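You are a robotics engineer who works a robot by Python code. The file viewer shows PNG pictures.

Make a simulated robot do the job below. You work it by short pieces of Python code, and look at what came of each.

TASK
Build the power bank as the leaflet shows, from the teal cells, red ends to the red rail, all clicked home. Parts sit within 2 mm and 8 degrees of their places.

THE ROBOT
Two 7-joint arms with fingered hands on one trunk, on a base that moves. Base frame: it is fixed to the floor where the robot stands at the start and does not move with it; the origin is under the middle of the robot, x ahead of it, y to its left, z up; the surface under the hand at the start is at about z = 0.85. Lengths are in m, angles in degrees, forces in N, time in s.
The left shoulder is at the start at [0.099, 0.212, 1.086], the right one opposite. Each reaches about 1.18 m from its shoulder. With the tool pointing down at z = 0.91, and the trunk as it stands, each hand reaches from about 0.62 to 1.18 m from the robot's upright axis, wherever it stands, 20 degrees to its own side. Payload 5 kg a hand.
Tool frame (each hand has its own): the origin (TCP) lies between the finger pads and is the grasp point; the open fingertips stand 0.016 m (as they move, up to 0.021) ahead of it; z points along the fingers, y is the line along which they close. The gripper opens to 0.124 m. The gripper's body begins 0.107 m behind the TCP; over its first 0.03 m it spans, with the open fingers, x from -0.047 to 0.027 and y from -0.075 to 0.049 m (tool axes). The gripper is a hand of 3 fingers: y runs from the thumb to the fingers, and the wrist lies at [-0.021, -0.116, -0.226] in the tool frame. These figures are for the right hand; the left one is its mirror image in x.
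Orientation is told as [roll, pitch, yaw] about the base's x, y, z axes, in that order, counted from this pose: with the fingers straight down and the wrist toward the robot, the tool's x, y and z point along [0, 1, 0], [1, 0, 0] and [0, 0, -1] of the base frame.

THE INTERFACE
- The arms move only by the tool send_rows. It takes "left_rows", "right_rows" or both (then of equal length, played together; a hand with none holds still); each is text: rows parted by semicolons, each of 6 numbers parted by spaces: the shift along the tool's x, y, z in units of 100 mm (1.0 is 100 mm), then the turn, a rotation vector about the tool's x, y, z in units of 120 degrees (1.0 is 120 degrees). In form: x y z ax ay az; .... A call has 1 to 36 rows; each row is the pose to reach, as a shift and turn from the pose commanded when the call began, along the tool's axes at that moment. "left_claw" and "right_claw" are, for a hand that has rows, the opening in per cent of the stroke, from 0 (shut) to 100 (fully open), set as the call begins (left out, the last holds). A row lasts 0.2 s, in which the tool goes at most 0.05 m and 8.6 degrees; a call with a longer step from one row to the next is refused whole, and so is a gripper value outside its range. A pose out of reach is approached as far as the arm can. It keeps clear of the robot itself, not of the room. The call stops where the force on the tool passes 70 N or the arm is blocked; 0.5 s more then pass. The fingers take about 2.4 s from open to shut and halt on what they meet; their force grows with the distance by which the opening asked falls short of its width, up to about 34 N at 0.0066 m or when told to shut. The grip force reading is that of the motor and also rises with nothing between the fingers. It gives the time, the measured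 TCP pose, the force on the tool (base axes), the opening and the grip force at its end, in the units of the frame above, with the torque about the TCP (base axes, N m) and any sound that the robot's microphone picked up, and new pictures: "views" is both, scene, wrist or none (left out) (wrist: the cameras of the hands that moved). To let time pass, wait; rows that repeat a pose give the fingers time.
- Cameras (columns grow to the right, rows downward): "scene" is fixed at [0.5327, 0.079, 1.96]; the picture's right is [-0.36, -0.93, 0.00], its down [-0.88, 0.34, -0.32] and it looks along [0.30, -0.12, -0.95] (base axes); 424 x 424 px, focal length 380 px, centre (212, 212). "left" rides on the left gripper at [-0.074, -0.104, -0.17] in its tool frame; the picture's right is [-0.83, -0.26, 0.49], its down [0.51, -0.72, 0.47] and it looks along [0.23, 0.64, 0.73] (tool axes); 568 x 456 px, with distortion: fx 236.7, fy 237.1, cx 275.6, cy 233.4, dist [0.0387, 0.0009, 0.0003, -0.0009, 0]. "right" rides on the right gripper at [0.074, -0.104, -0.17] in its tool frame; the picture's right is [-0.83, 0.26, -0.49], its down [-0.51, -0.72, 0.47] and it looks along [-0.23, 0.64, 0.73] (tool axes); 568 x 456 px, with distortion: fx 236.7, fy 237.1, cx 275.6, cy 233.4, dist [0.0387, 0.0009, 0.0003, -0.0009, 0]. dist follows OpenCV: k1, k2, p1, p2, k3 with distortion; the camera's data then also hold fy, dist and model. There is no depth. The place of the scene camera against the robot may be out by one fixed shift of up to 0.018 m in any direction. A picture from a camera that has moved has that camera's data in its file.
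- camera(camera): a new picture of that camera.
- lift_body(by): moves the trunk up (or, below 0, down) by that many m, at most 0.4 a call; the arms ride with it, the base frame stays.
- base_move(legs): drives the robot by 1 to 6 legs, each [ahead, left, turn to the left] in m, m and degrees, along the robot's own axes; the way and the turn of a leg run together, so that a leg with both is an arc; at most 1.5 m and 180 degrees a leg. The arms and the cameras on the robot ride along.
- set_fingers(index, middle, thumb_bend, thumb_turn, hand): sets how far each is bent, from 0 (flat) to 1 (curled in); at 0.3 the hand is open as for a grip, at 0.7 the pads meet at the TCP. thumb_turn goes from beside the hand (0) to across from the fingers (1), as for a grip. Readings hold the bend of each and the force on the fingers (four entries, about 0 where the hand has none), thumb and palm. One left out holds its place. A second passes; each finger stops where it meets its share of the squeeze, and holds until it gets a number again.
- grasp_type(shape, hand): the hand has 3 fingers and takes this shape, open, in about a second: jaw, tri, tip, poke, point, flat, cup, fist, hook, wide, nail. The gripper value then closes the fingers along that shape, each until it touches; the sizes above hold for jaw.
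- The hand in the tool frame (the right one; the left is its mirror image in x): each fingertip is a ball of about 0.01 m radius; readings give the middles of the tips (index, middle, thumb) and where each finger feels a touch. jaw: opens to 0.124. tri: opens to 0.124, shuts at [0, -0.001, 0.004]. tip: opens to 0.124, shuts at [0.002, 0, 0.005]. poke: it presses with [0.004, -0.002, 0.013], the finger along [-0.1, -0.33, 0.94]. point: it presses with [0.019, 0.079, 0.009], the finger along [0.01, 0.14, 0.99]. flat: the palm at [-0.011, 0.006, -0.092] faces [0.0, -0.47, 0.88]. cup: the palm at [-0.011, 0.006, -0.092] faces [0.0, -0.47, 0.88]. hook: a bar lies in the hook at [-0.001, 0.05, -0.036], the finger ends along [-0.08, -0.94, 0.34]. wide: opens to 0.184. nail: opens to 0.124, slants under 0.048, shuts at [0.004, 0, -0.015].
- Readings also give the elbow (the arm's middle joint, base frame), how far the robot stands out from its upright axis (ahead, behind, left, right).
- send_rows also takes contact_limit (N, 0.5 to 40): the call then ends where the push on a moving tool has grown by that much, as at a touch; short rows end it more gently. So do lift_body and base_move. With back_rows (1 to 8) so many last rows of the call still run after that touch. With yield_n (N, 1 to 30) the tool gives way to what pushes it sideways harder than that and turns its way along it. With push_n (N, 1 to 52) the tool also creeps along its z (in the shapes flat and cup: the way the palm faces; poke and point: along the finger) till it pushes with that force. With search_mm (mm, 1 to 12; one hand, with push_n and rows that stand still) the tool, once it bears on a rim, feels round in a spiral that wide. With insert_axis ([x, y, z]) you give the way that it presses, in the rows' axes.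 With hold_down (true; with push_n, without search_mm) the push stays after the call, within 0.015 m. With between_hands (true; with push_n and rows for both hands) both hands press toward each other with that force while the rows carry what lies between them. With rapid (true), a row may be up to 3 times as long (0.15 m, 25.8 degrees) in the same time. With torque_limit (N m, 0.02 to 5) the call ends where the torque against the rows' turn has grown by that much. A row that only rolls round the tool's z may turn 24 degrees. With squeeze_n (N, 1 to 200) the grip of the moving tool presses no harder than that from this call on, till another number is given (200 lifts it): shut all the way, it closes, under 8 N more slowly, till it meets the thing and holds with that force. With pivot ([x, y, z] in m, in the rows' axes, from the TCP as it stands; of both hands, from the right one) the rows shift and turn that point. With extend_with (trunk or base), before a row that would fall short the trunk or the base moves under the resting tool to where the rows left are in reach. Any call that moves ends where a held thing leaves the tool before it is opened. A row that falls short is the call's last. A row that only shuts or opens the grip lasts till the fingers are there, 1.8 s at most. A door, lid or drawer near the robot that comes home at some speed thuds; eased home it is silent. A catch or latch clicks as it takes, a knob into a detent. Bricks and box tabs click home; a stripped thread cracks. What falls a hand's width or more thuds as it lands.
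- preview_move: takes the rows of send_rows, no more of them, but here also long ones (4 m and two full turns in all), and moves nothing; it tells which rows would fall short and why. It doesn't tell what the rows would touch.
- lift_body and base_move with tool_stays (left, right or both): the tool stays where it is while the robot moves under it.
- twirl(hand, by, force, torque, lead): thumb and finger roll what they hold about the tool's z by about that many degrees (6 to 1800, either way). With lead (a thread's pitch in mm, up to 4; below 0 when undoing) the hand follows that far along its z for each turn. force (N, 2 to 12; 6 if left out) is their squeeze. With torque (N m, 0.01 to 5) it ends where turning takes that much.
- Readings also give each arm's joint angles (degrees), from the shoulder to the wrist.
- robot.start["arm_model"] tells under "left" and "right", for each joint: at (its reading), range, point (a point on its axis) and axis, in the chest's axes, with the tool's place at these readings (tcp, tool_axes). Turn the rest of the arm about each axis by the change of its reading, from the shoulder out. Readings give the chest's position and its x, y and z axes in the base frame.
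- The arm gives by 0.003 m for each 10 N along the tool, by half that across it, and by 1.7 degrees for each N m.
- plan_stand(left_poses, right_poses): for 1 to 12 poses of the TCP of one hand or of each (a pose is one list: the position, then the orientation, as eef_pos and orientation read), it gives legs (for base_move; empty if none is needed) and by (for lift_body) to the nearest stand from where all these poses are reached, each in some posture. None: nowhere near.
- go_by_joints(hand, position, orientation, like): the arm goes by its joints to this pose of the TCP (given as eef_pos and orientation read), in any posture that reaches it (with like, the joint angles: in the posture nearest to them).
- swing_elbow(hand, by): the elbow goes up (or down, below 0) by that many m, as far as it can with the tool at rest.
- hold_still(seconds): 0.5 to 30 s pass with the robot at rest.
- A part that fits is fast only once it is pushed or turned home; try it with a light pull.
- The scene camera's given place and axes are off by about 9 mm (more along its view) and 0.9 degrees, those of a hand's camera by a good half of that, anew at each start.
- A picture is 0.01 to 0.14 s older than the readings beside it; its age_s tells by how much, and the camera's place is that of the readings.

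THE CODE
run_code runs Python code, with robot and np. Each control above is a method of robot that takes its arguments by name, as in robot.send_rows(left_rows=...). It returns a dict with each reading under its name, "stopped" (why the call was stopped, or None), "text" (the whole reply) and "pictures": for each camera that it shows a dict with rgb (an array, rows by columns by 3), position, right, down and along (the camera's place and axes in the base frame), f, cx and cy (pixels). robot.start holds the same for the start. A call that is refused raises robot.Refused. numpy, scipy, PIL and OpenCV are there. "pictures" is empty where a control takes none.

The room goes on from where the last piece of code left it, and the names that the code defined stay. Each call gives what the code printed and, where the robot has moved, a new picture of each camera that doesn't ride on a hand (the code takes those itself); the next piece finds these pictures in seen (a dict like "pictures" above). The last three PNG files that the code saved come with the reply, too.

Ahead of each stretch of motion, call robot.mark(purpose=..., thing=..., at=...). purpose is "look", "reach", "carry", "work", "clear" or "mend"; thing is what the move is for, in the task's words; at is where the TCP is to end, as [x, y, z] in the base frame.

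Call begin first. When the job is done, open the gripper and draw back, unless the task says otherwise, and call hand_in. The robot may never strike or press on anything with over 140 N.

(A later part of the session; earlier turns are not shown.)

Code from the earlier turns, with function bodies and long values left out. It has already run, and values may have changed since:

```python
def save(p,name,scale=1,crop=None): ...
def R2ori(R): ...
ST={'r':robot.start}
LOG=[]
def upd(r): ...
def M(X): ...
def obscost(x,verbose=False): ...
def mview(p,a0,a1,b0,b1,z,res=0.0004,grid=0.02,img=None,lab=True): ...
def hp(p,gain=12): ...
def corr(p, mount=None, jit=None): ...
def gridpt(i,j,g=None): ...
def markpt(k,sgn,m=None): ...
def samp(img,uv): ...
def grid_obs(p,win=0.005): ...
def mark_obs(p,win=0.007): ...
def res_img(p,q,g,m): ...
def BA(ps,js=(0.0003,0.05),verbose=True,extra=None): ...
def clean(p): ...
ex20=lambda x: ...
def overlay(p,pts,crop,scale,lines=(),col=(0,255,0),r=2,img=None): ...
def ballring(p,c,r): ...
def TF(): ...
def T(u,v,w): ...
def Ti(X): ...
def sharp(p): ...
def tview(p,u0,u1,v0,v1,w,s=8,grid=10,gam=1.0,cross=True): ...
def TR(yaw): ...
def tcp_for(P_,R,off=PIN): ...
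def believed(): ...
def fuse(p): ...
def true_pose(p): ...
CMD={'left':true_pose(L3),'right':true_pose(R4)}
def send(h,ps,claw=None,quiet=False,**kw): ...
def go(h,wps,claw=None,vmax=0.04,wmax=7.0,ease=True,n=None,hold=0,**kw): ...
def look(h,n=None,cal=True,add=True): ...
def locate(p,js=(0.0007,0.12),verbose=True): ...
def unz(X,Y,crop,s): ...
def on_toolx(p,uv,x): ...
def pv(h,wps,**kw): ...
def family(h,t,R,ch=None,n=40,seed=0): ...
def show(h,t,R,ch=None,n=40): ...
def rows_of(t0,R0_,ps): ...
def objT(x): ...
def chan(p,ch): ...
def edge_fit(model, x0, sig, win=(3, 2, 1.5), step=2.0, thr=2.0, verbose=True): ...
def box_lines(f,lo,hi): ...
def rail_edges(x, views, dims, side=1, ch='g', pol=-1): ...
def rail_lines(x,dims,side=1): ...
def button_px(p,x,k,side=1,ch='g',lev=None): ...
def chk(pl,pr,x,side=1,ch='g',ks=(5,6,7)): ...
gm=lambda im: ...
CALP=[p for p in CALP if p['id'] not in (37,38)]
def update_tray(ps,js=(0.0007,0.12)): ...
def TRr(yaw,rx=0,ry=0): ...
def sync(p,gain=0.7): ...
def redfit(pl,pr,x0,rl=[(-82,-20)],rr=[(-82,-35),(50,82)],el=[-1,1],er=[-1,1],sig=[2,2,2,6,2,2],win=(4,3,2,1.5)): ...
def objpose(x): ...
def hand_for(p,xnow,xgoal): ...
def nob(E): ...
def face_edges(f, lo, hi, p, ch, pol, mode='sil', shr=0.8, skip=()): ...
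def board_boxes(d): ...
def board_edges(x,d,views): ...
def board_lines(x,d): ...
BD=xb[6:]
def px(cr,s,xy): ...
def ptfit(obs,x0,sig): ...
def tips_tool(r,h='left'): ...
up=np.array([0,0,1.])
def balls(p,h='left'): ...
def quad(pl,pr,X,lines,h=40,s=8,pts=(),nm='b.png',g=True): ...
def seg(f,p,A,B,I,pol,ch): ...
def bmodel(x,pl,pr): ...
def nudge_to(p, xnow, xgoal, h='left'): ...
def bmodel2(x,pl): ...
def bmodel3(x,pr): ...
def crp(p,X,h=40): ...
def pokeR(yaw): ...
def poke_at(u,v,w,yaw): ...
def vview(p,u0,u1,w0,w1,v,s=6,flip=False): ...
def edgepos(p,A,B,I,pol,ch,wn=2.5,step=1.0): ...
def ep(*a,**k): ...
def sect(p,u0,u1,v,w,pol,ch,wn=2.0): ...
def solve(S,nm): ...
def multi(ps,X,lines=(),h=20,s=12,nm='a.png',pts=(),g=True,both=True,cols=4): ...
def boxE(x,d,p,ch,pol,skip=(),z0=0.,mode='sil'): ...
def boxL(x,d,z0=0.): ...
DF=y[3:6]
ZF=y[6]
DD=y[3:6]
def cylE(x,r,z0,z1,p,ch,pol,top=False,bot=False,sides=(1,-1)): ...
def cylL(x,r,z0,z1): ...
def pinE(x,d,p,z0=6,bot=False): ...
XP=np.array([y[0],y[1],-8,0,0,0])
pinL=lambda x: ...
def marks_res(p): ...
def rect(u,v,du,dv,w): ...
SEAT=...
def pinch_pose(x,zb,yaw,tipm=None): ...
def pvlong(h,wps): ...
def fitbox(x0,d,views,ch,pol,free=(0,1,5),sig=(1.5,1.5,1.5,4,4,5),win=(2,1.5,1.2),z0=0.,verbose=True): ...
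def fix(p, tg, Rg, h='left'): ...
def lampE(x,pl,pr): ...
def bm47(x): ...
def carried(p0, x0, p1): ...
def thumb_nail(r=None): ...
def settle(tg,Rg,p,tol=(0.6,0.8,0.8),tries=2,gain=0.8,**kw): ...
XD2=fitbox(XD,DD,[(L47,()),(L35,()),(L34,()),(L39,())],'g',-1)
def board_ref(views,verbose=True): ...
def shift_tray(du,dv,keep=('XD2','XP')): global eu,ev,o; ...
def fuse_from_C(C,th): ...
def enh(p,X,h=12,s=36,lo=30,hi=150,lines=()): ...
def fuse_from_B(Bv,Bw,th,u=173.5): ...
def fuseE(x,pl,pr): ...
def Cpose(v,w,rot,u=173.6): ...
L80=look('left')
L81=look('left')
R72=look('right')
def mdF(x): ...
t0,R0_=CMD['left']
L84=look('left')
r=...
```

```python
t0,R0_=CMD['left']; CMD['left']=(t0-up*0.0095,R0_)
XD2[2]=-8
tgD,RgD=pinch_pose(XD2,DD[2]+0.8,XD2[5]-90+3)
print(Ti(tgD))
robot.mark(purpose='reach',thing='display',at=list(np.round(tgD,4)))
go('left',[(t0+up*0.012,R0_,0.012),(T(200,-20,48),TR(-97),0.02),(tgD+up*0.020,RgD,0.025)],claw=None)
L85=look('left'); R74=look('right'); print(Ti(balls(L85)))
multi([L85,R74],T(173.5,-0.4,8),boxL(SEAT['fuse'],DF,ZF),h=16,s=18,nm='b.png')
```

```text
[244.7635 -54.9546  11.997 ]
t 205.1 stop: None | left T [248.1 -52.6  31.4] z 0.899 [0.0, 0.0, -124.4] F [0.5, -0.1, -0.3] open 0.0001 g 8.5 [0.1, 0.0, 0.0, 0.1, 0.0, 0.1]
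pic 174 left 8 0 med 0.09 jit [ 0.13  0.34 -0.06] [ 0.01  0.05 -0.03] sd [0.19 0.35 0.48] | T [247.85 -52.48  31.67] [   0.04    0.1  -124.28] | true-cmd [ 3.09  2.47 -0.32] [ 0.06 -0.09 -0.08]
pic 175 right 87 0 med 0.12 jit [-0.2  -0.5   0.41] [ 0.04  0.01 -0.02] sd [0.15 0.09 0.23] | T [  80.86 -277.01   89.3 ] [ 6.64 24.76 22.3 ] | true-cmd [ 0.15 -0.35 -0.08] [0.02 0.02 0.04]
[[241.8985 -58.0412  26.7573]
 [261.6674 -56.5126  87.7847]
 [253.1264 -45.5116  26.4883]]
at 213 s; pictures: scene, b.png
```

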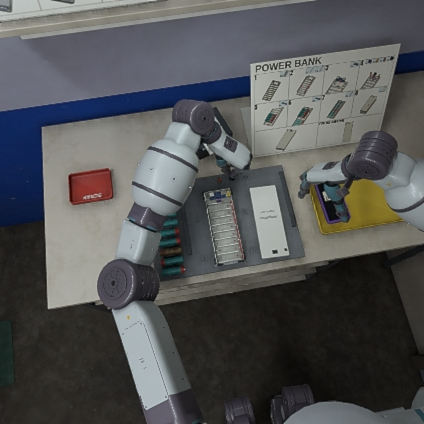

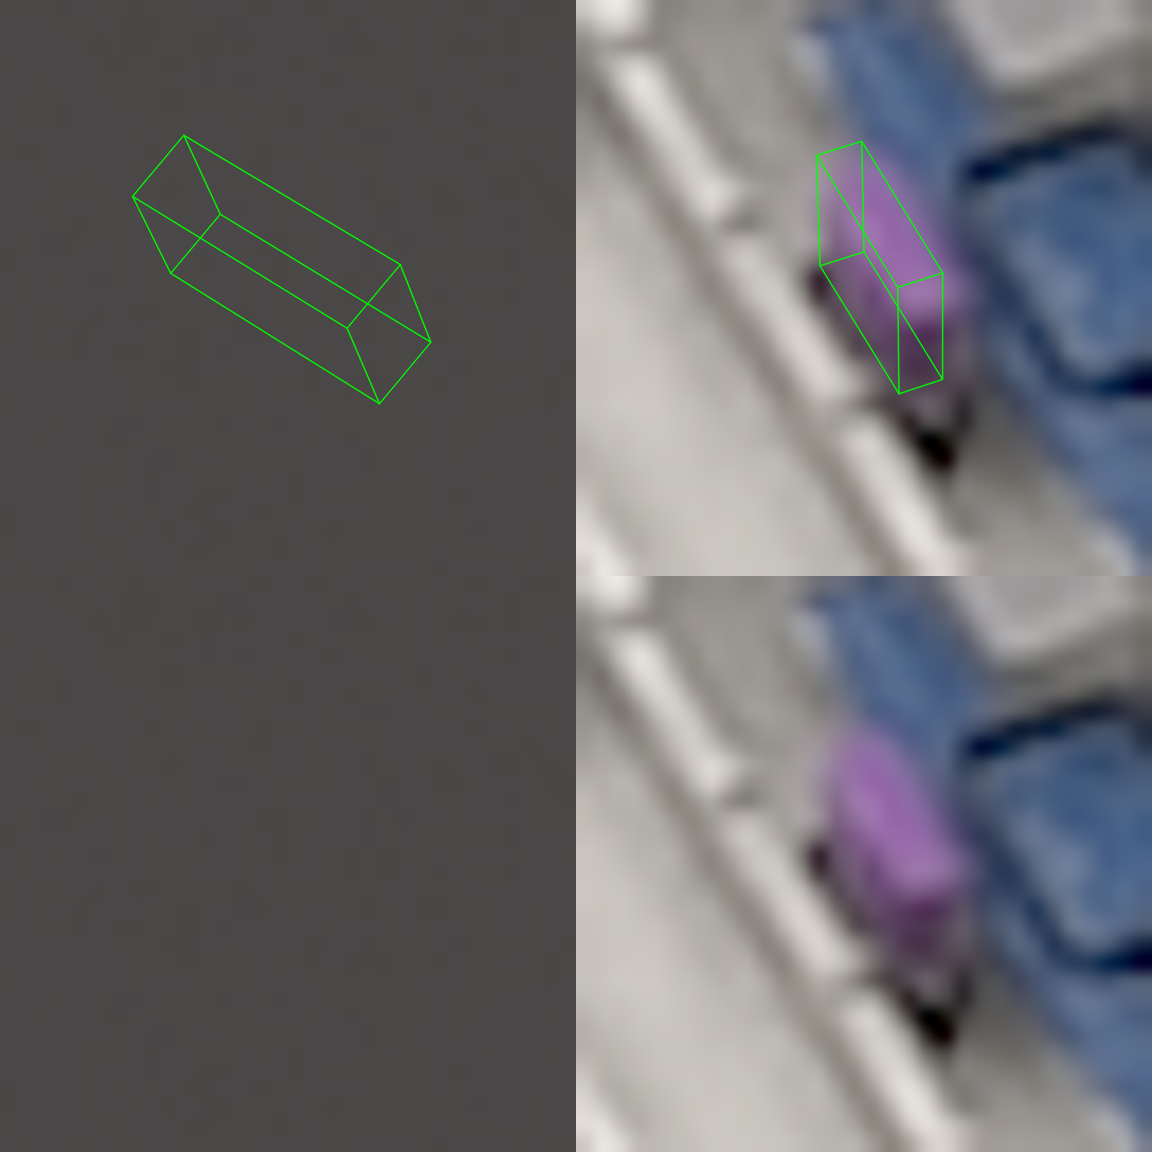

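```python
save(L85,'a.png',2)
multi([L85,R74],T(XD2[0],XD2[1],5),boxL(XD2,DD)+pinL(XP),h=36,s=8,nm='b.png',pts=list(balls(L85)[[0,2]]))
print(ST['r']['left_joint angles'],ST['r']['left_elbow'])
```

```text
[116.2, 18.6, -62.6, 59.1, 105.1, -95.6, -71.9] [0.7282, 0.219, 1.0202]
at 213 s; pictures: a.png, b.png
```

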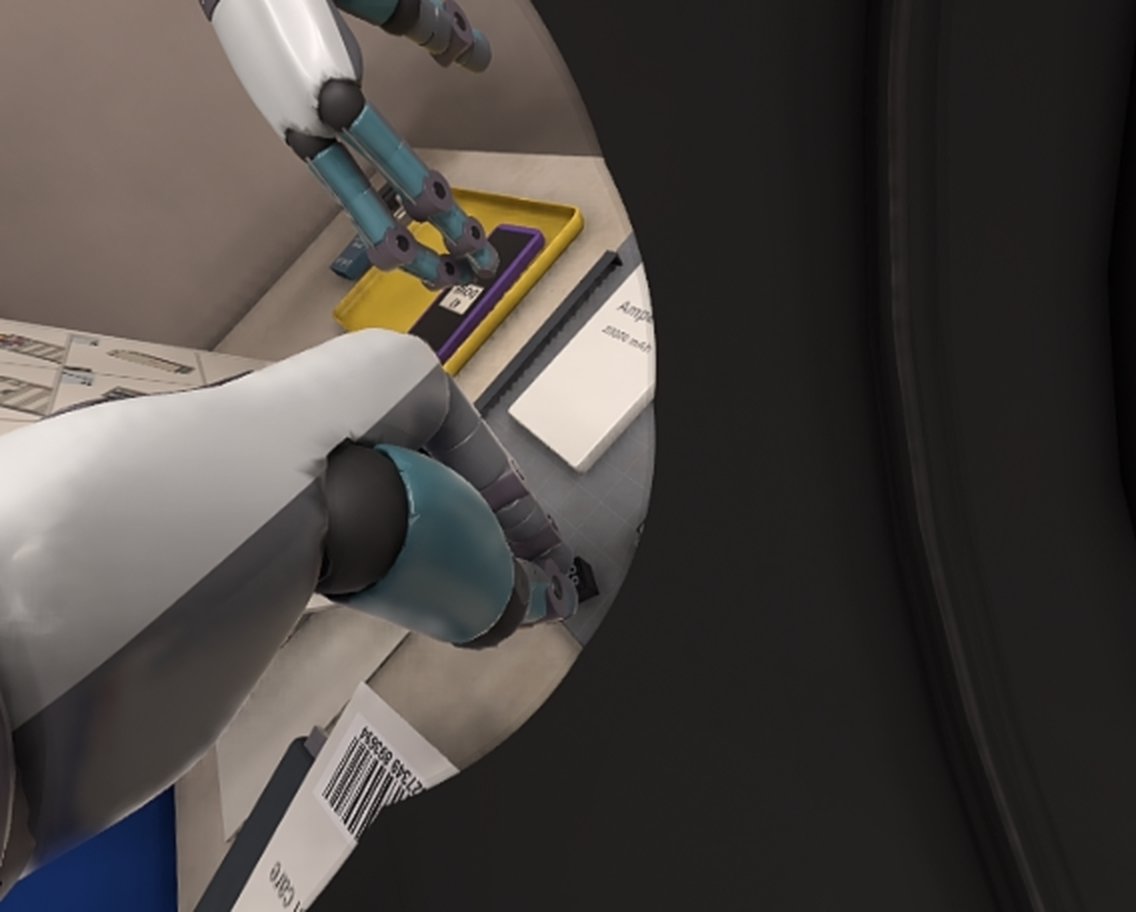

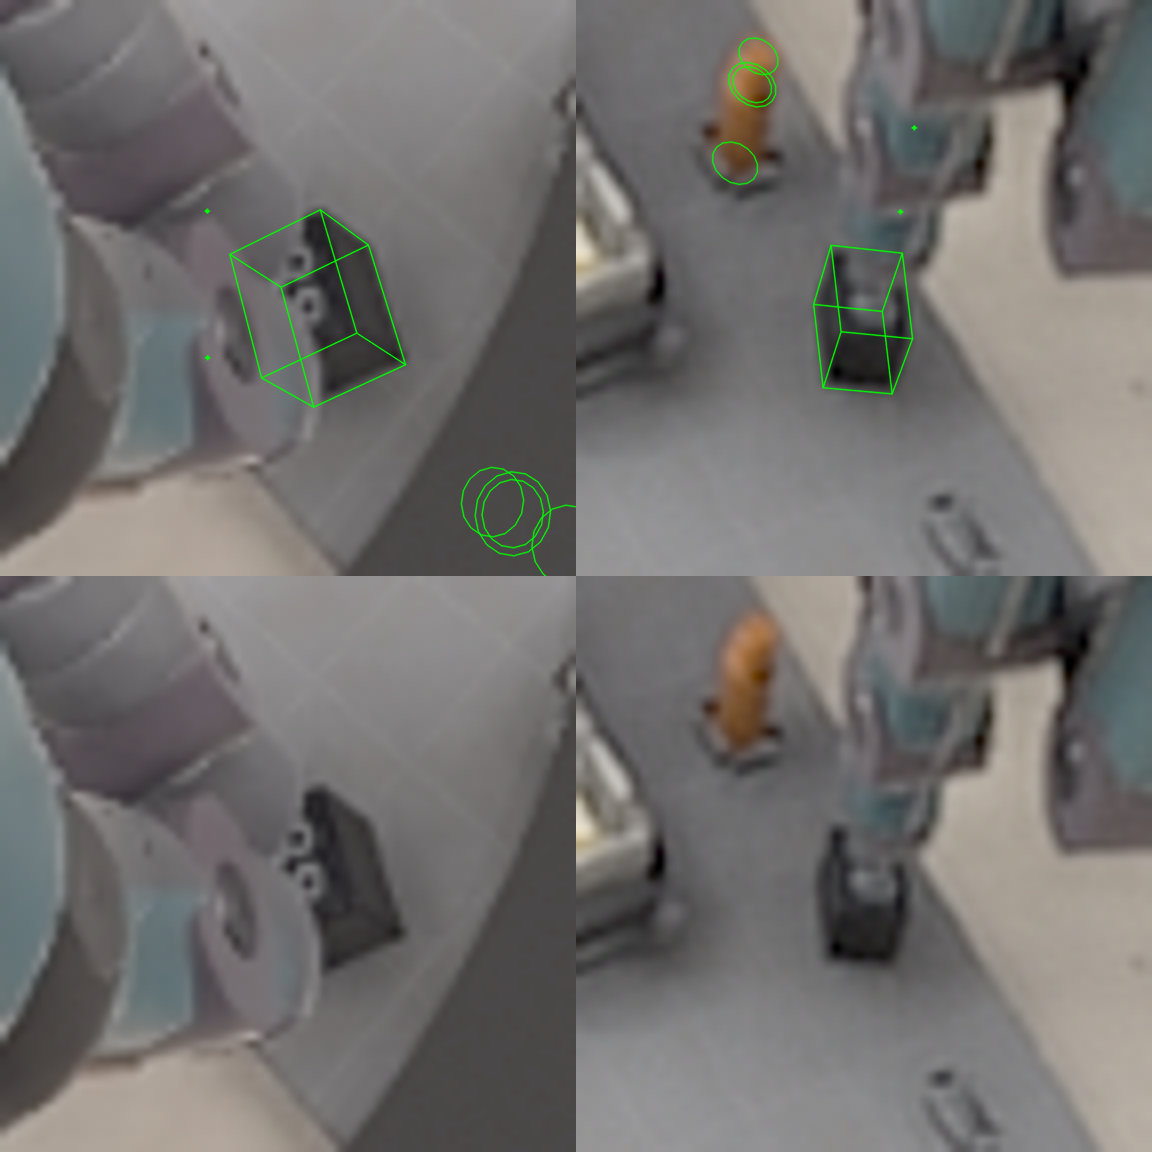

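```python
sync(L85,0.85)
go('left',[(tgD+up*0.014,RgD,0.003),(tgD,RgD,0.005)],claw=20,contact_limit=4)
L86=look('left'); R75=look('right'); print(Ti(balls(L86)),Ti(balls(L86))[[0,2]].mean(0),Ti(tgD))
multi([L86,R75],T(XD2[0],XD2[1],5),boxL(XD2,DD)+pinL(XP),h=30,s=9,nm='b.png',pts=list(balls(L86)[[0,2]]))
```

```text
t 216.6 stop: None | left T [243.3 -55.4  12.5] z 0.8801 [0.0, 0.3, -124.2] F [-1.0, 0.6, 0.9] open 0.0257 g 0.1 [0.1, 0.1, 0.0, 0.0, 0.0, 0.0]
pic 176 left 29 2 med 0.13 jit [-0.2   0.67  0.28] [-0.01 -0.04  0.01] sd [0.07 0.1  0.24] | T [243.35 -54.72  12.25] [   0.03    0.28 -124.18] | true-cmd [-1.41  0.23  0.25] [ 0.21 -0.18  0.02]
pic 177 right 84 0 med 0.10 jit [-0.28 -0.41  0.46] [-0.02 -0.17  0.02] sd [0.14 0.09 0.24] | T [  80.73 -277.     89.29] [ 6.61 24.71 22.29] | true-cmd [ 0.02 -0.33 -0.08] [ 0.02 -0.04  0.05]
[[233.0104 -75.4876   6.5344]
 [257.1053 -58.8899  68.3652]
 [251.7979 -35.0338   7.7532]] [242.4041 -55.2607   7.1438] [244.7635 -54.9546  11.997 ]
at 217 s; pictures: scene, b.png
```

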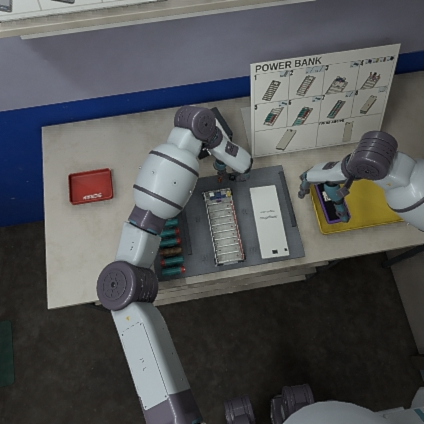

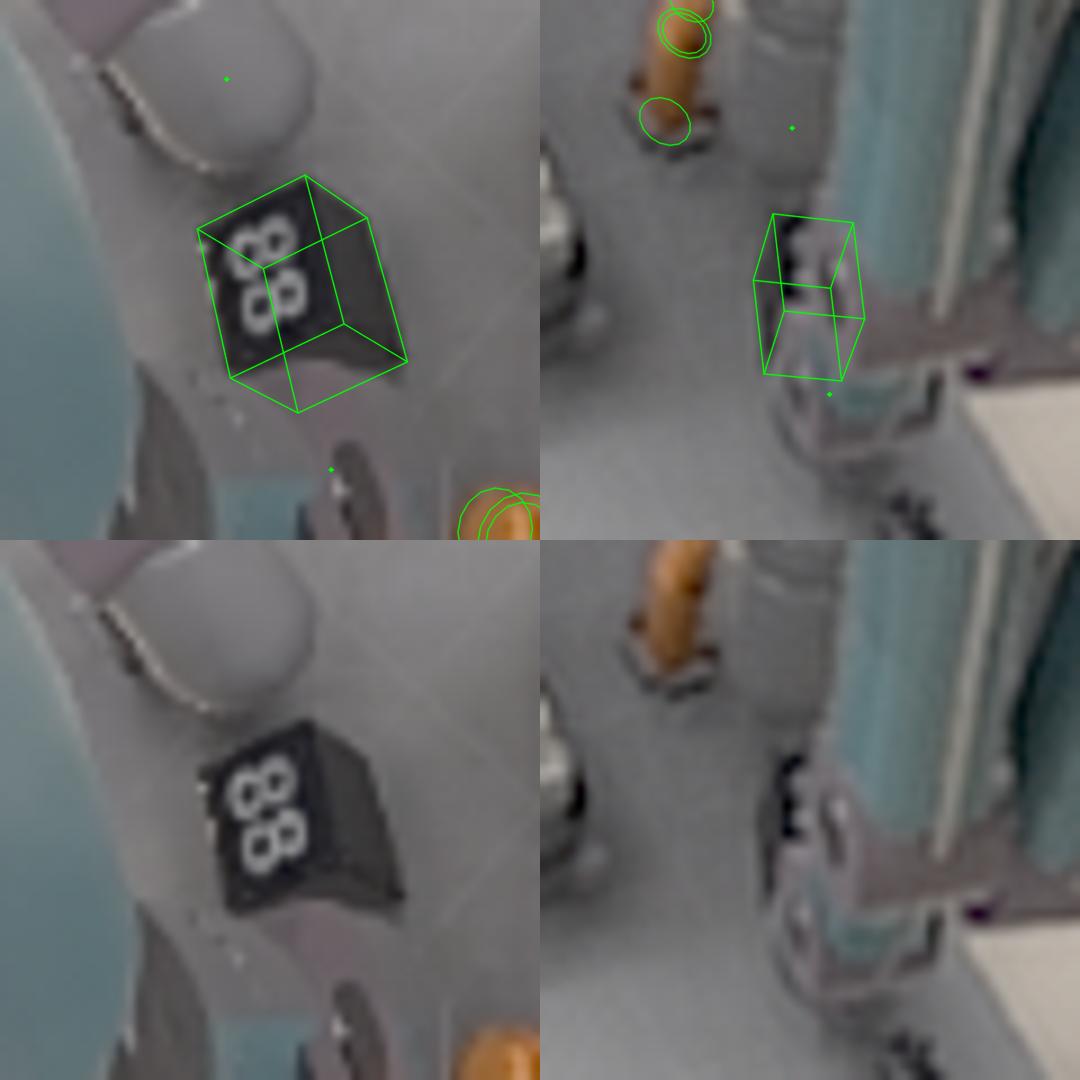

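```python
t0,R0_=CMD['left']; o,eu,ev=TF()
go('left',[(t0+eu*0.0007-ev*0.0003-up*0.0008,R0_,0.002)],n=1)
t0,R0_=CMD['left']
go('left',[(t0,R0_)],claw=0,squeeze_n=5,n=1,hold=2)
L87=look('left'); print(Ti(balls(L87)),Ti(balls(L87))[[0,2]].mean(0))
multi([L87],T(XD2[0],XD2[1],5),boxL(XD2,DD),h=24,s=12,nm='b.png',pts=list(balls(L87)[[0,2]]))
```

```text
t 217.1 stop: None | left T [243.4 -55.2  11.8] z 0.8794 [0.0, 0.2, -124.2] F [-1.0, -1.0, 0.4] open 0.0257 g 0.2 [0.1, 0.2, 0.0, 0.1, 0.1, 0.0]
t 218.6 stop: None | left T [243.2 -55.2  11.6] z 0.8792 [0.0, 0.3, -124.2] F [0.0, -0.3, 1.0] open 0.0134 g 5.4 [4.1, 0.0, 0.0, 0.1, 4.4, 0.0]
   > left_mean force: [0.21, 0.2, 0.24]
   > left_touch: [[-0.0016, 0.0101, 0.005], -, [-0.0009, -0.0066, 0.0046]]
   > right_mean force: [-0.06, -0.1, -0.06]
pic 178 left 28 2 med 0.13 jit [0.95 0.45 0.43] [-0.01 -0.06  0.03] sd [0.09 0.1  0.25] | T [244.2  -54.89  12.06] [   0.12    0.25 -124.15] | true-cmd [-1.27  0.36  0.86] [ 0.14 -0.24  0.05]
[[234.8937 -70.8716   5.5714]
 [257.486  -57.8752  76.2969]
 [250.9304 -41.3368   7.6247]] [242.9121 -56.1042   6.598 ]
at 219 s; pictures: scene, b.png
```

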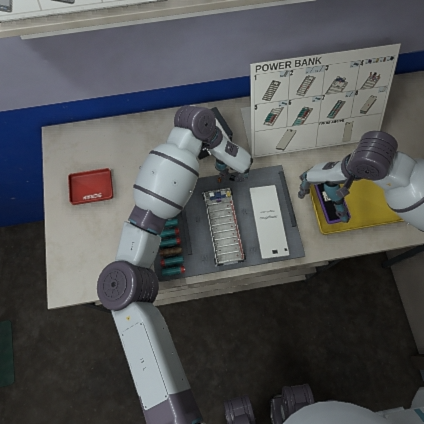

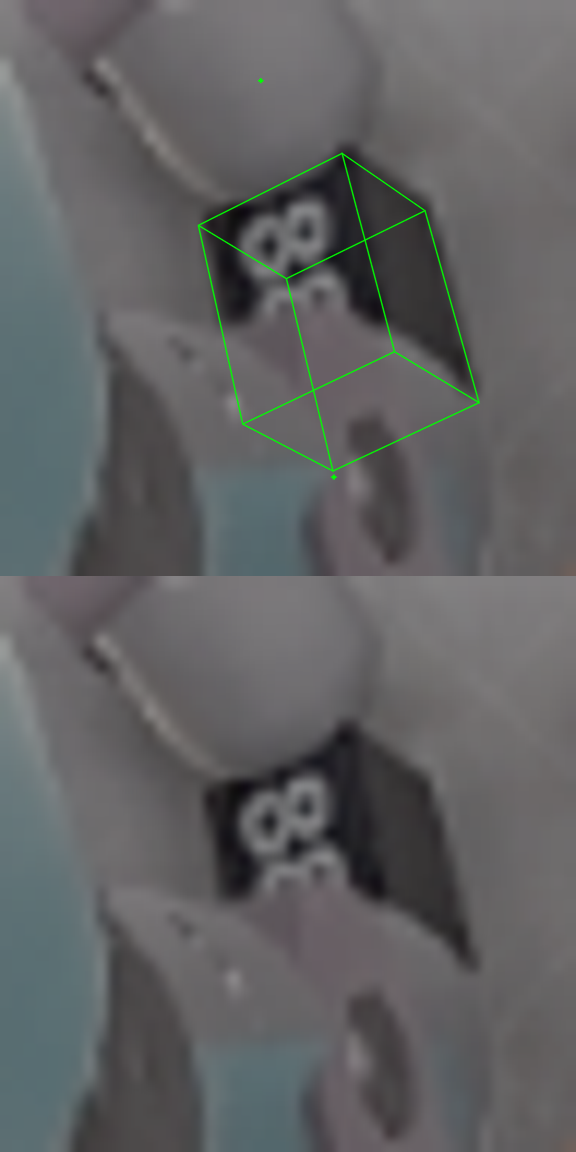

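```python
E=boxE(XD2,DD,L87,'g',-1)
for i,e in enumerate(E): print(i,np.round(Ti(e[1]),1),np.round(Ti(e[2]),1))
```

```text
0 [235.1 -60.6   5.8] [245.5 -65.8   5.8]
1 [242.7 -45.7  -8. ] [253.  -50.9  -8. ]
2 [234.8 -59.5  -8. ] [241.6 -46.   -8. ]
3 [246.6 -65.5   5.8] [253.4 -52.    5.8]
4 [234.4 -60.2  -7.2] [234.4 -60.2   5. ]
5 [253.8 -51.3  -7.2] [253.8 -51.3   5. ]
at 219 s; pictures: none, as the robot has not moved
```

```python
def dispE(x,p):
    f=objT(x); a,b,h=DD[0]/2,DD[1]/2,DD[2]
    return [seg(f,p,(-a,-b+1,0),(-a,b-3,0),(1,0,0.5),-1,'g'),seg(f,p,(-a,-b,1),(-a,-b,h-1),(1,1,0),-1,'g'),
            seg(f,p,(a,-b+1,h),(a,-b+7,h),(-1,0,0),-1,'g'),seg(f,p,(a-3.5,-b,h),(a-.5,-b,h),(0,1,0),-1,'g')]
def full(y): return np.r_[y[0],y[1],-8,0,0,y[2]]
y=edge_fit(lambda y:dispE(full(y),L87),XD2[[0,1,5]],[1,1,3]); xD87=full(y)
tg,Rg=hand_for(L87,xD87,SEAT['disp']+[0,0,9,0,0,0]); print(Ti(tg),R2ori(Rg))
sync(L87,0.7)
robot.mark(purpose='carry',thing='display',at=list(np.round(tg-up*0.005,4)))
t0,R0_=CMD['left']
go('left',[(t0+up*0.012,R0_,0.008),(t0+up*0.032-eu*0.004,R0_,0.015),(tg+up*0.010,Rg,0.02),(tg,Rg,0.006)],wmax=6)
L88=look('left'); R76=look('right'); xD88=carried(L87,xD87,L88); print(xD88)
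multi([L88,R76],T(192,0,15),boxL(xD88,DD)+[(l,(255,0,0)) for l in board_lines(np.r_[191.94,-0.31,3.24,0,0,0.1],BD)] if False else boxL(xD88,DD),h=30,s=9,nm='b.png')
```

```text
x [243.39 -56.08 -27.32] 
sd [0.11 0.18 1.28]
178:6/-0.03 178:4/-0.05 178:3/-0.15 178:1/0.11
[192.1178   1.1267  33.9067] [  0.1196   0.2521 -96.8367]
t 221.2 stop: None | left T [191.2   0.1  31.8] z 0.8994 [0.1, 0.3, -96.7] F [0.5, 0.5, -0.3] open 0.0126 g 5.1 [3.9, 0.1, 0.0, 0.0, 3.8, 0.0]
   > left_touch: [[-0.0021, 0.0102, 0.0067], -, [-0.0012, -0.0071, 0.0064]]
pic 179 left 61 8 med 0.11 jit [0.05 0.61 1.73] [-0.09 -0.   -0.01] sd [0.06 0.05 0.11] | T [191.67   0.19  33.87] [  0.11   0.18 -96.74] | true-cmd [-0.44 -0.94 -0.04] [-0.07  0.01  0.09]
pic 180 right 87 0 med 0.13 jit [-0.09 -0.55  0.31] [ 0.02 -0.09  0.02] sd [0.15 0.09 0.25] | T [  80.92 -276.91   89.29] [ 6.68 24.77 22.32] | true-cmd [ 0.21 -0.25 -0.08] [0.05 0.04 0.05]
[191.5075  -1.2636  13.8154  -0.0706   0.0009   0.0919]
at 221 s; pictures: scene, b.png
```

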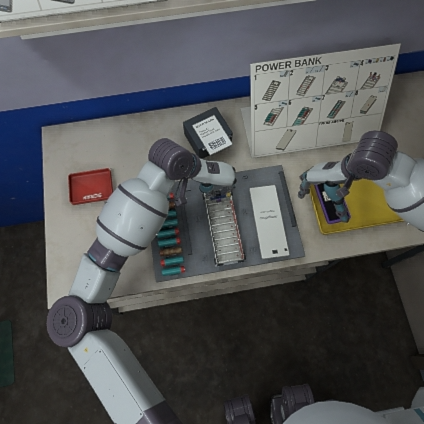

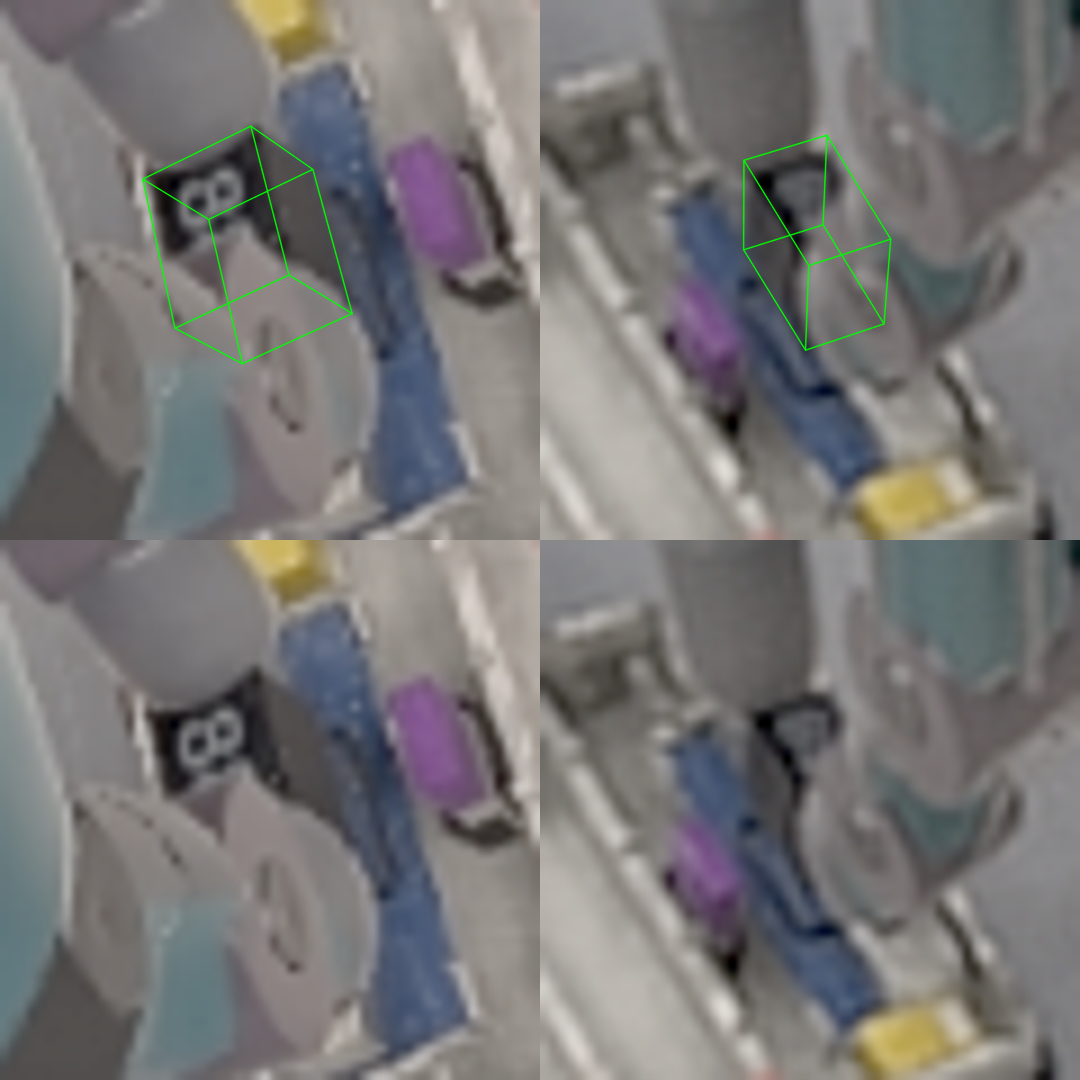

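```python
def dispE2(x,pl,pr):
    f=objT(x); a,b,h=DD[0]/2,DD[1]/2,DD[2]
    return [seg(f,pl,(-a,-b+1,0),(-a,b-3,0),(1,0,0.5),-1,'blue'),seg(f,pl,(-a,-b,1),(-a,-b,h-1),(1,1,0),-1,'g'),
            seg(f,pl,(a,-b+1,h),(a,-b+7,h),(-1,0,0),-1,'g'),seg(f,pl,(-a+.5,-b,h),(a-.5,-b,h),(0,1,0),-1,'g'),
            seg(f,pl,(-a,-b+1,h),(-a,-b+8,h),(1,0,0),-1,'g'),
            seg(f,pr,(-a+1,b,h),(a-1,b,h),(0,-1,0),-1,'g'),seg(f,pr,(-a,b,1),(-a,b,h-3),(1,-1,0),-1,'g'),seg(f,pr,(-a,b-1,0),(-a,-b+2,0),(1,0,0.5),-1,'blue'),
            seg(f,pr,(-a,b-2,h),(-a,0,h),(1,0,0),-1,'g')]
x0=xD88+[0,0,-1.3,0,0,0]
xD88=edge_fit(lambda x:dispE2(x,L88,R76),x0,[1,1,1,3,3,2],win=(2,1.5,1.2))
print(BD)
xb=board_ref([(L88,[],[(-22,-12),(-10,10),(12,22)]),(R76,[],[(-22,-12),(8,22)])])
FR=[(l,(255,0,0)) for l in [rect(191.95,-0.3,DD[0]+1,DD[1]+1,7.3)]]
multi([L88,R76],T(190,0,13),boxL(xD88,DD)+FR,h=20,s=14,nm='b.png')
print(Ti(balls(L88)))
```

```text
x [191.93  -1.9   12.3   -3.36  -1.24  -1.21] 
sd [0.12 0.25 0.17 1.79 0.63 0.9 ]
179:6/-0.12 179:3/-0.20 179:3/-0.11 179:6/0.28 179:3/0.10 180:4/-0.02 180:4/0.08 180:5/0.52 180:2/-0.32
[21.5953 50.0984  1.6    17.5753 13.1488 12.6292  7.4097 10.5855]
x [192.15  -0.31   0.2 ] 
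sd [0.07 1.   0.23]
179:4/-0.10 179:10/-0.14 179:5/0.16 180:4/0.39 180:5/0.02
[[190.7698 -18.2875  27.4078]
 [205.1578   1.8387 102.7003]
 [190.5814  15.7663  28.8196]]
at 221 s; pictures: b.png
```

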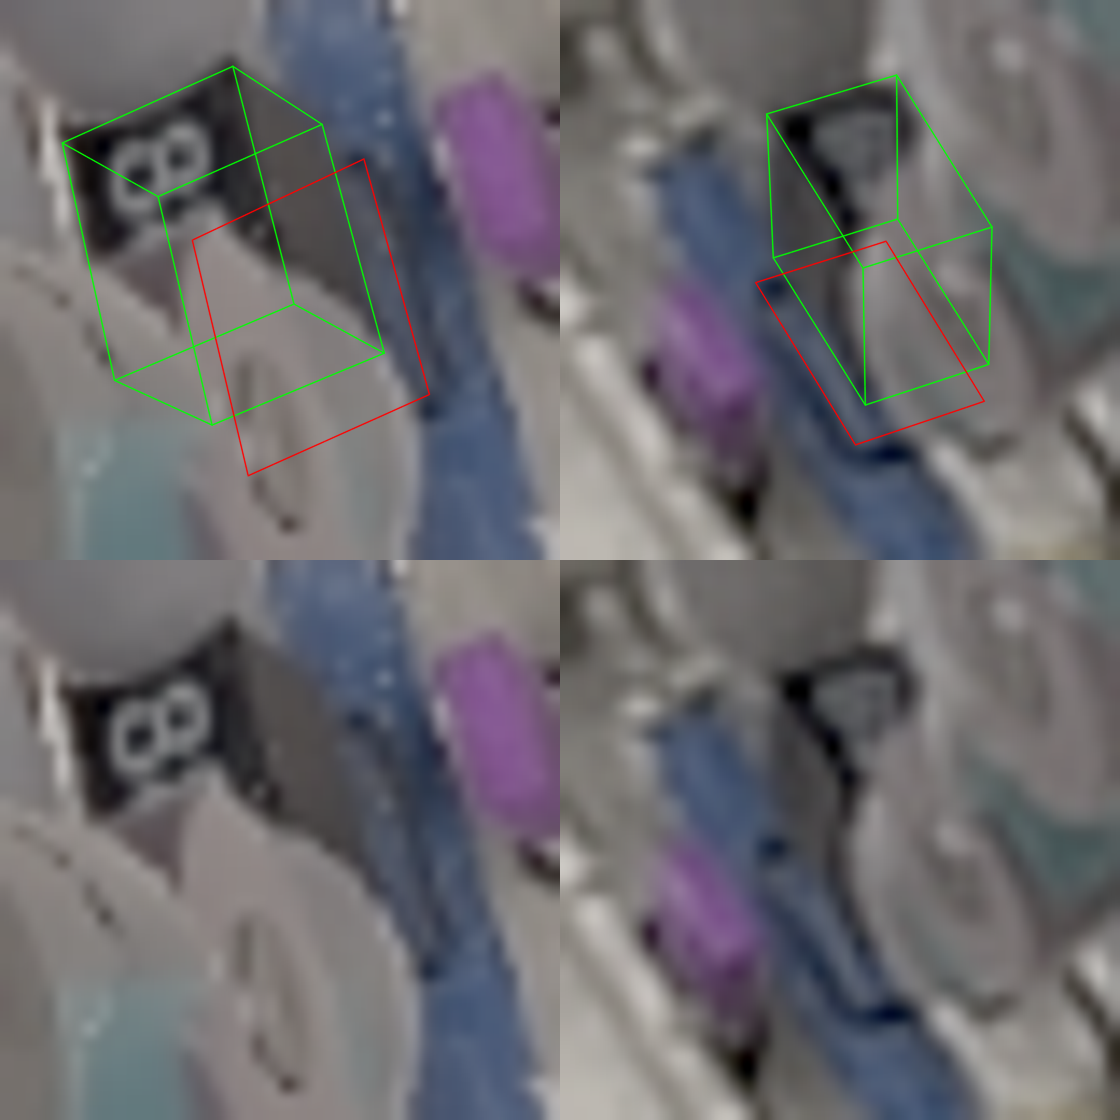

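```python
goal=np.r_[192.1,-0.3,7.8,xD88[3]+1.5,xD88[4]+0.8,0.0]
t1,R1=nudge_to(L88,xD88,goal); print(Ti(t1)-Ti(CMD['left'][0]))
go('left',[(t1+up*0.0025,R1,0.003),(t1,R1,0.002)],contact_limit=3)
L89=look('left'); R77=look('right'); xD89=carried(L88,xD88,L89); print(xD89)
xD89=edge_fit(lambda x:dispE2(x,L89,R77),xD89,[.5,.5,.7,2,2,1.5],win=(1.5,1.2))
multi([L89,R77],T(190,0,11),boxL(xD89,DD)+FR,h=20,s=14,nm='b.png')
print(Ti(balls(L89)))
```

```text
[ 0.4316  1.0251 -4.4535]
t 222.2 stop: None | left T [192.2   1.1  29. ] z 0.8966 [-0.8, 1.7, -95.3] F [-0.5, -0.4, -0.6] open 0.0126 g 5.0 [3.9, 0.0, 0.0, 0.0, 3.8, 0.1]
   > left_touch: [[-0.0019, 0.0099, 0.0059], -, [-0.0016, -0.0072, 0.0059]]
pic 181 left 63 8 med 0.11 jit [0.55 0.3  0.32] [ 0.03 -0.07 -0.08] sd [0.05 0.05 0.1 ] | T [191.72   1.77  29.17] [ -0.7    1.78 -95.44] | true-cmd [-0.83 -0.38 -0.28] [-0.02  0.16  0.18]
pic 182 right 86 0 med 0.11 jit [-0.07 -0.47  0.52] [-0.01 -0.06  0.02] sd [0.16 0.09 0.26] | T [  80.92 -276.83   89.45] [ 6.66 24.81 22.32] | true-cmd [ 0.21 -0.16  0.08] [0.02 0.07 0.05]
[191.6577   0.2682   7.5512  -1.8347  -0.2853   0.0886]
x [190.95   0.13   7.23  -2.91   2.5   -0.51] 
sd [0.17 0.22 0.17 1.47 0.75 0.94]
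181:3/-1.04 181:3/-0.06 181:3/-0.21 181:6/0.07 181:4/0.09 182:4/-0.17 182:4/0.39 182:5/-0.14 182:2/-0.16
[[191.1272 -16.5408  22.2263]
 [206.3062   1.9076  97.7928]
 [190.1877  17.45    24.5573]]
at 222 s; pictures: scene, b.png
```

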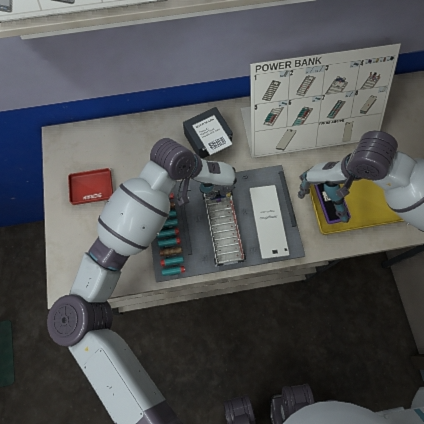

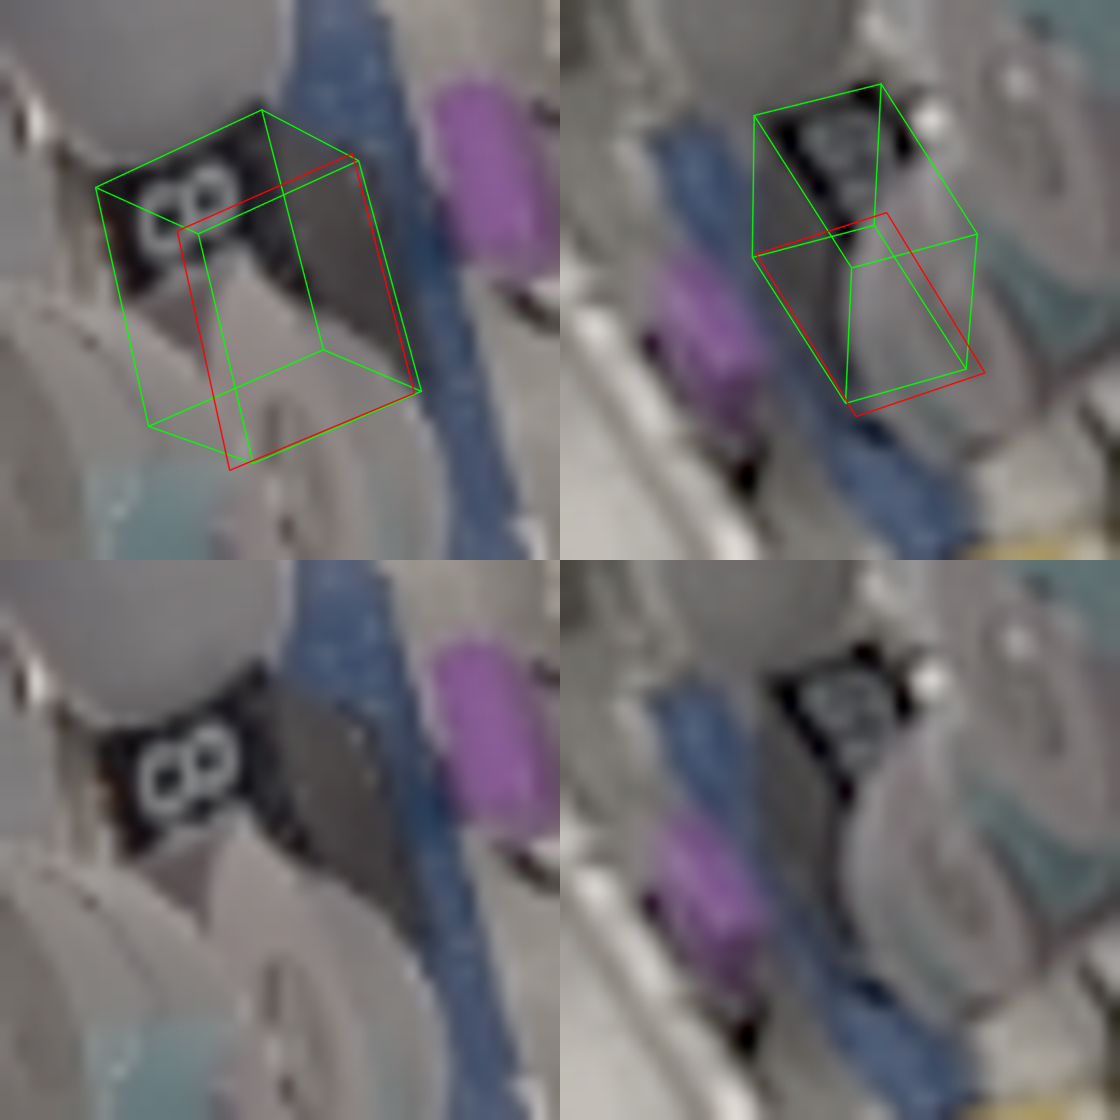

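```python
x0=carried(L88,xD88,L89)
xD89=edge_fit(lambda x:[e for i,e in enumerate(dispE2(x,L89,R77)) if i not in (0,7)],x0,[.5,.5,.7,1.5,1.5,1.5],win=(1.5,1.2))
print(xD89)
def fr(du,dv,w=7.3,c=(255,0,0)): return (rect(191.95+0.15,-0.3,du,dv,w),c)
cands=[p for p in CALP if p['hand']=='left' and p['id']>120]
for p in cands:
    q=corr(p); print(p['id'],np.round(Ti(q['position'])),np.round(Ti(true_pose(p)[0])))
```

```text
x [191.54   0.26   7.39  -2.25   0.07  -0.08] 
sd [0.19 0.2  0.16 1.27 0.84 0.94]
181:3/-0.10 181:3/-0.02 181:6/0.14 181:4/0.15 182:4/-0.02 182:3/0.12 182:2/-0.10
[191.5379   0.2589   7.3858  -2.2483   0.0694  -0.0806]
121 [162.   2. 187.] [241. -95.  14.]
123 [ 92.  97. 203.] [172.  -0.  29.]
125 [ 93.  97. 202.] [173.  -0.  29.]
126 [ 94.  97. 196.] [174.  -1.  23.]
128 [ 94.  97. 194.] [174.  -1.  21.]
130 [ 94.  97. 197.] [173.  -1.  23.]
132 [ 93.  97. 201.] [172.  -1.  28.]
134 [ 94.  98. 200.] [174.  -0.  27.]
135 [218.  67. 196.] [245. -56.  22.]
137 [ 74.  78. 210.] [172.   8.  33.]
139 [ 74.  77. 199.] [173.   6.  22.]
141 [ 73.  78. 198.] [172.   7.  21.]
142 [ 73.  77. 199.] [172.   7.  22.]
144 [ 75.  76. 202.] [173.   6.  25.]
146 [ 76. -53. 210.] [175.  -3.  27.]
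149 [ 75. -52. 210.] [174.  -2.  26.]
150 [ 76. -51. 209.] [174.  -1.  25.]
152 [ 76. -64. 205.] [174.  -2.  25.]
154 [ 95.  98. 215.] [175.  -0.  42.]
157 [ 75.  90. 202.] [174.   8.  31.]
159 [ 75.  89. 193.] [174.   6.  22.]
161 [ 76.  90. 193.] [174.   7.  22.]
162 [ 76.  90. 194.] [174.   7.  23.]
164 [ 77. -92. 195.] [175.  -5.  26.]
168 [ 95.  97. 220.] [172.  -2.  46.]
170 [ 95.  96. 207.] [175.  -0.  33.]
171 [ 94.  96. 202.] [174.  -0.  29.]
173 [ 93.  96. 201.] [174.  -1.  28.]
174 [220.  70. 205.] [248. -52.  32.]
176 [215.  67. 186.] [243. -55.  12.]
178 [216.  67. 186.] [244. -55.  12.]
179 [110.  96. 208.] [192.   0.  34.]
181 [111.  91. 207.] [192.   2.  29.]
at 222 s; pictures: none, as the robot has not moved
```

```python
PID={p['id']:p for p in CALP}
multi([PID[135],R74,L88,L89],T(190,0,7),[fr(DD[0],DD[1],7.3,(0,255,0)),fr(DD[0]+2,DD[1]+2)],h=14,s=16,nm='b.png')
```

```text
at 222 s; pictures: b.png
```

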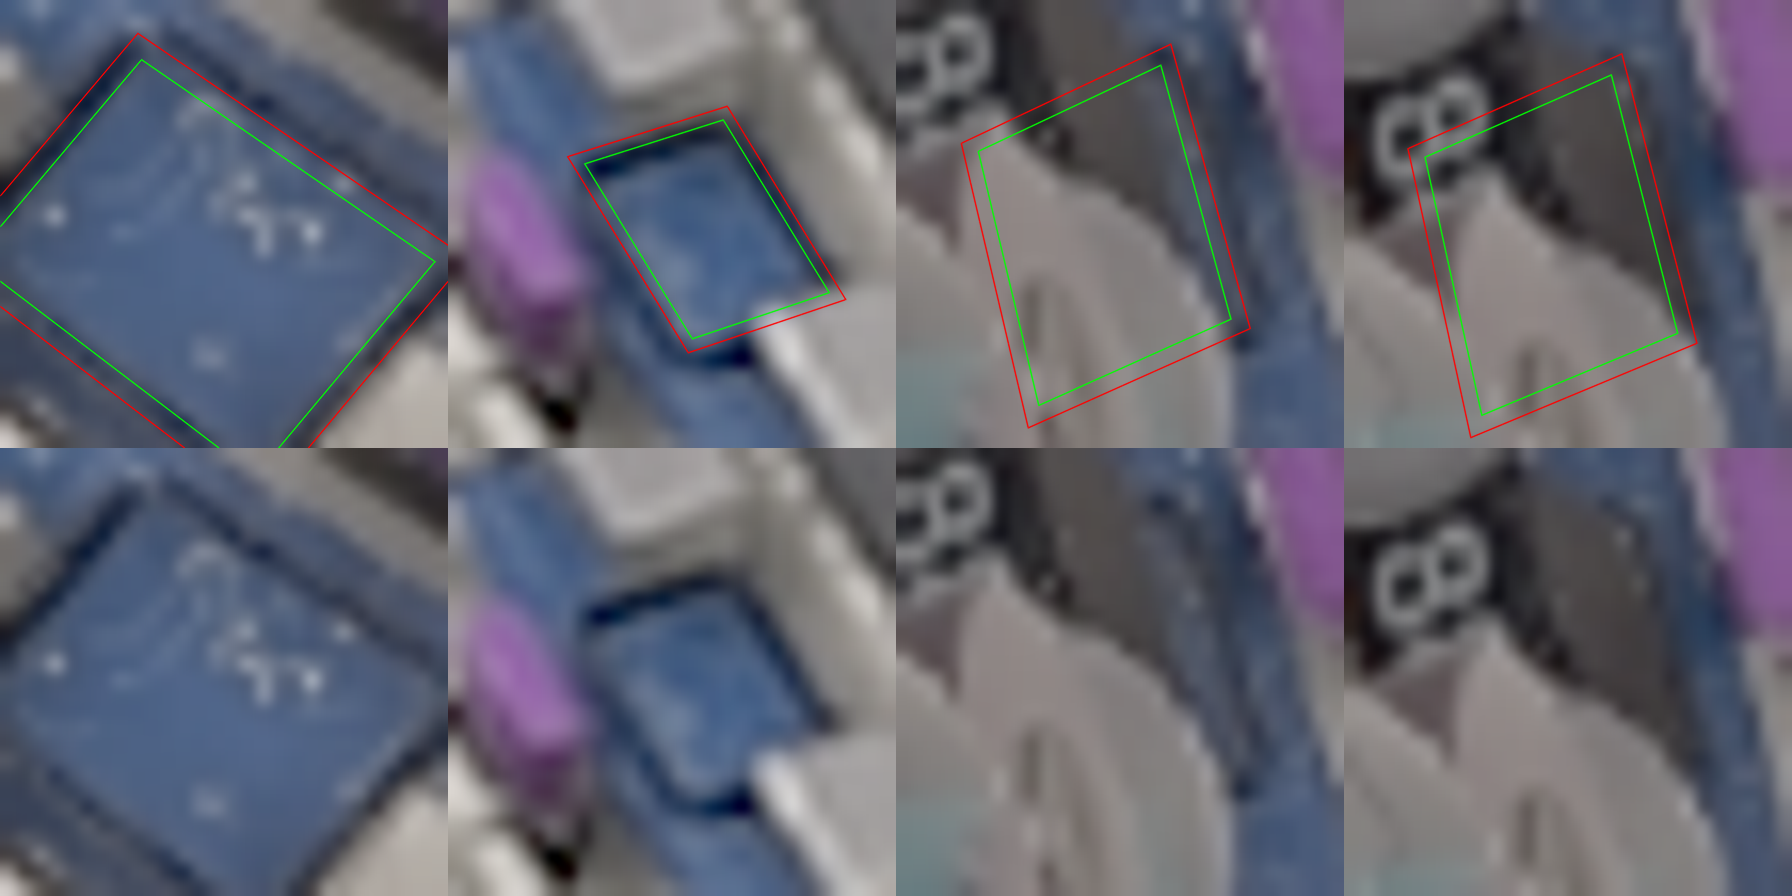

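```python
t0,R0_=CMD['left']
go('left',[(t0+eu*0.0002-ev*0.0007+up*0.0001,R0_,0.002)],n=1)
L90=look('left'); R78=look('right'); x0=carried(L89,xD89,L90); print(x0)
xD90=edge_fit(lambda x:[e for i,e in enumerate(dispE2(x,L90,R78)) if i not in (0,7)],x0,[.5,.5,.7,1.5,1.5,1.5],win=(1.5,1.2))
multi([L90,R78],T(190,0,11),boxL(xD90,DD)+FR,h=20,s=14,nm='b.png')
```

```text
t 222.5 stop: None | left T [192.3   1.   28.9] z 0.8965 [-0.8, 1.7, -95.3] F [0.1, 0.2, 0.1] open 0.0126 g 4.9 [3.8, 0.1, 0.0, 0.0, 3.9, 0.0]
   > left_touch: [[-0.0024, 0.0101, 0.0056], -, [-0.0006, -0.0072, 0.0056]]
pic 183 left 63 8 med 0.11 jit [0.54 0.28 0.29] [ 0.04 -0.06 -0.09] sd [0.05 0.05 0.11] | T [191.83   1.62  29.09] [ -0.71   1.79 -95.46] | true-cmd [-0.92  0.17 -0.46] [-0.01  0.16  0.17]
pic 184 right 87 0 med 0.14 jit [-0.18 -0.49  0.34] [ 0.03 -0.1   0.02] sd [0.16 0.09 0.25] | T [  80.94 -277.09   89.12] [ 6.69 24.76 22.33] | true-cmd [ 0.23 -0.42 -0.25] [0.06 0.04 0.05]
[191.6518   0.1062   7.3063  -2.2417   0.0719  -0.0944]
x [191.5    0.07   7.43  -2.7    0.61  -0.49] 
sd [0.18 0.19 0.16 1.24 0.82 0.94]
183:3/-0.17 183:3/-0.03 183:6/0.16 183:4/0.04 184:4/-0.02 184:4/0.09 184:2/-0.02
at 223 s; pictures: scene, b.png
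```

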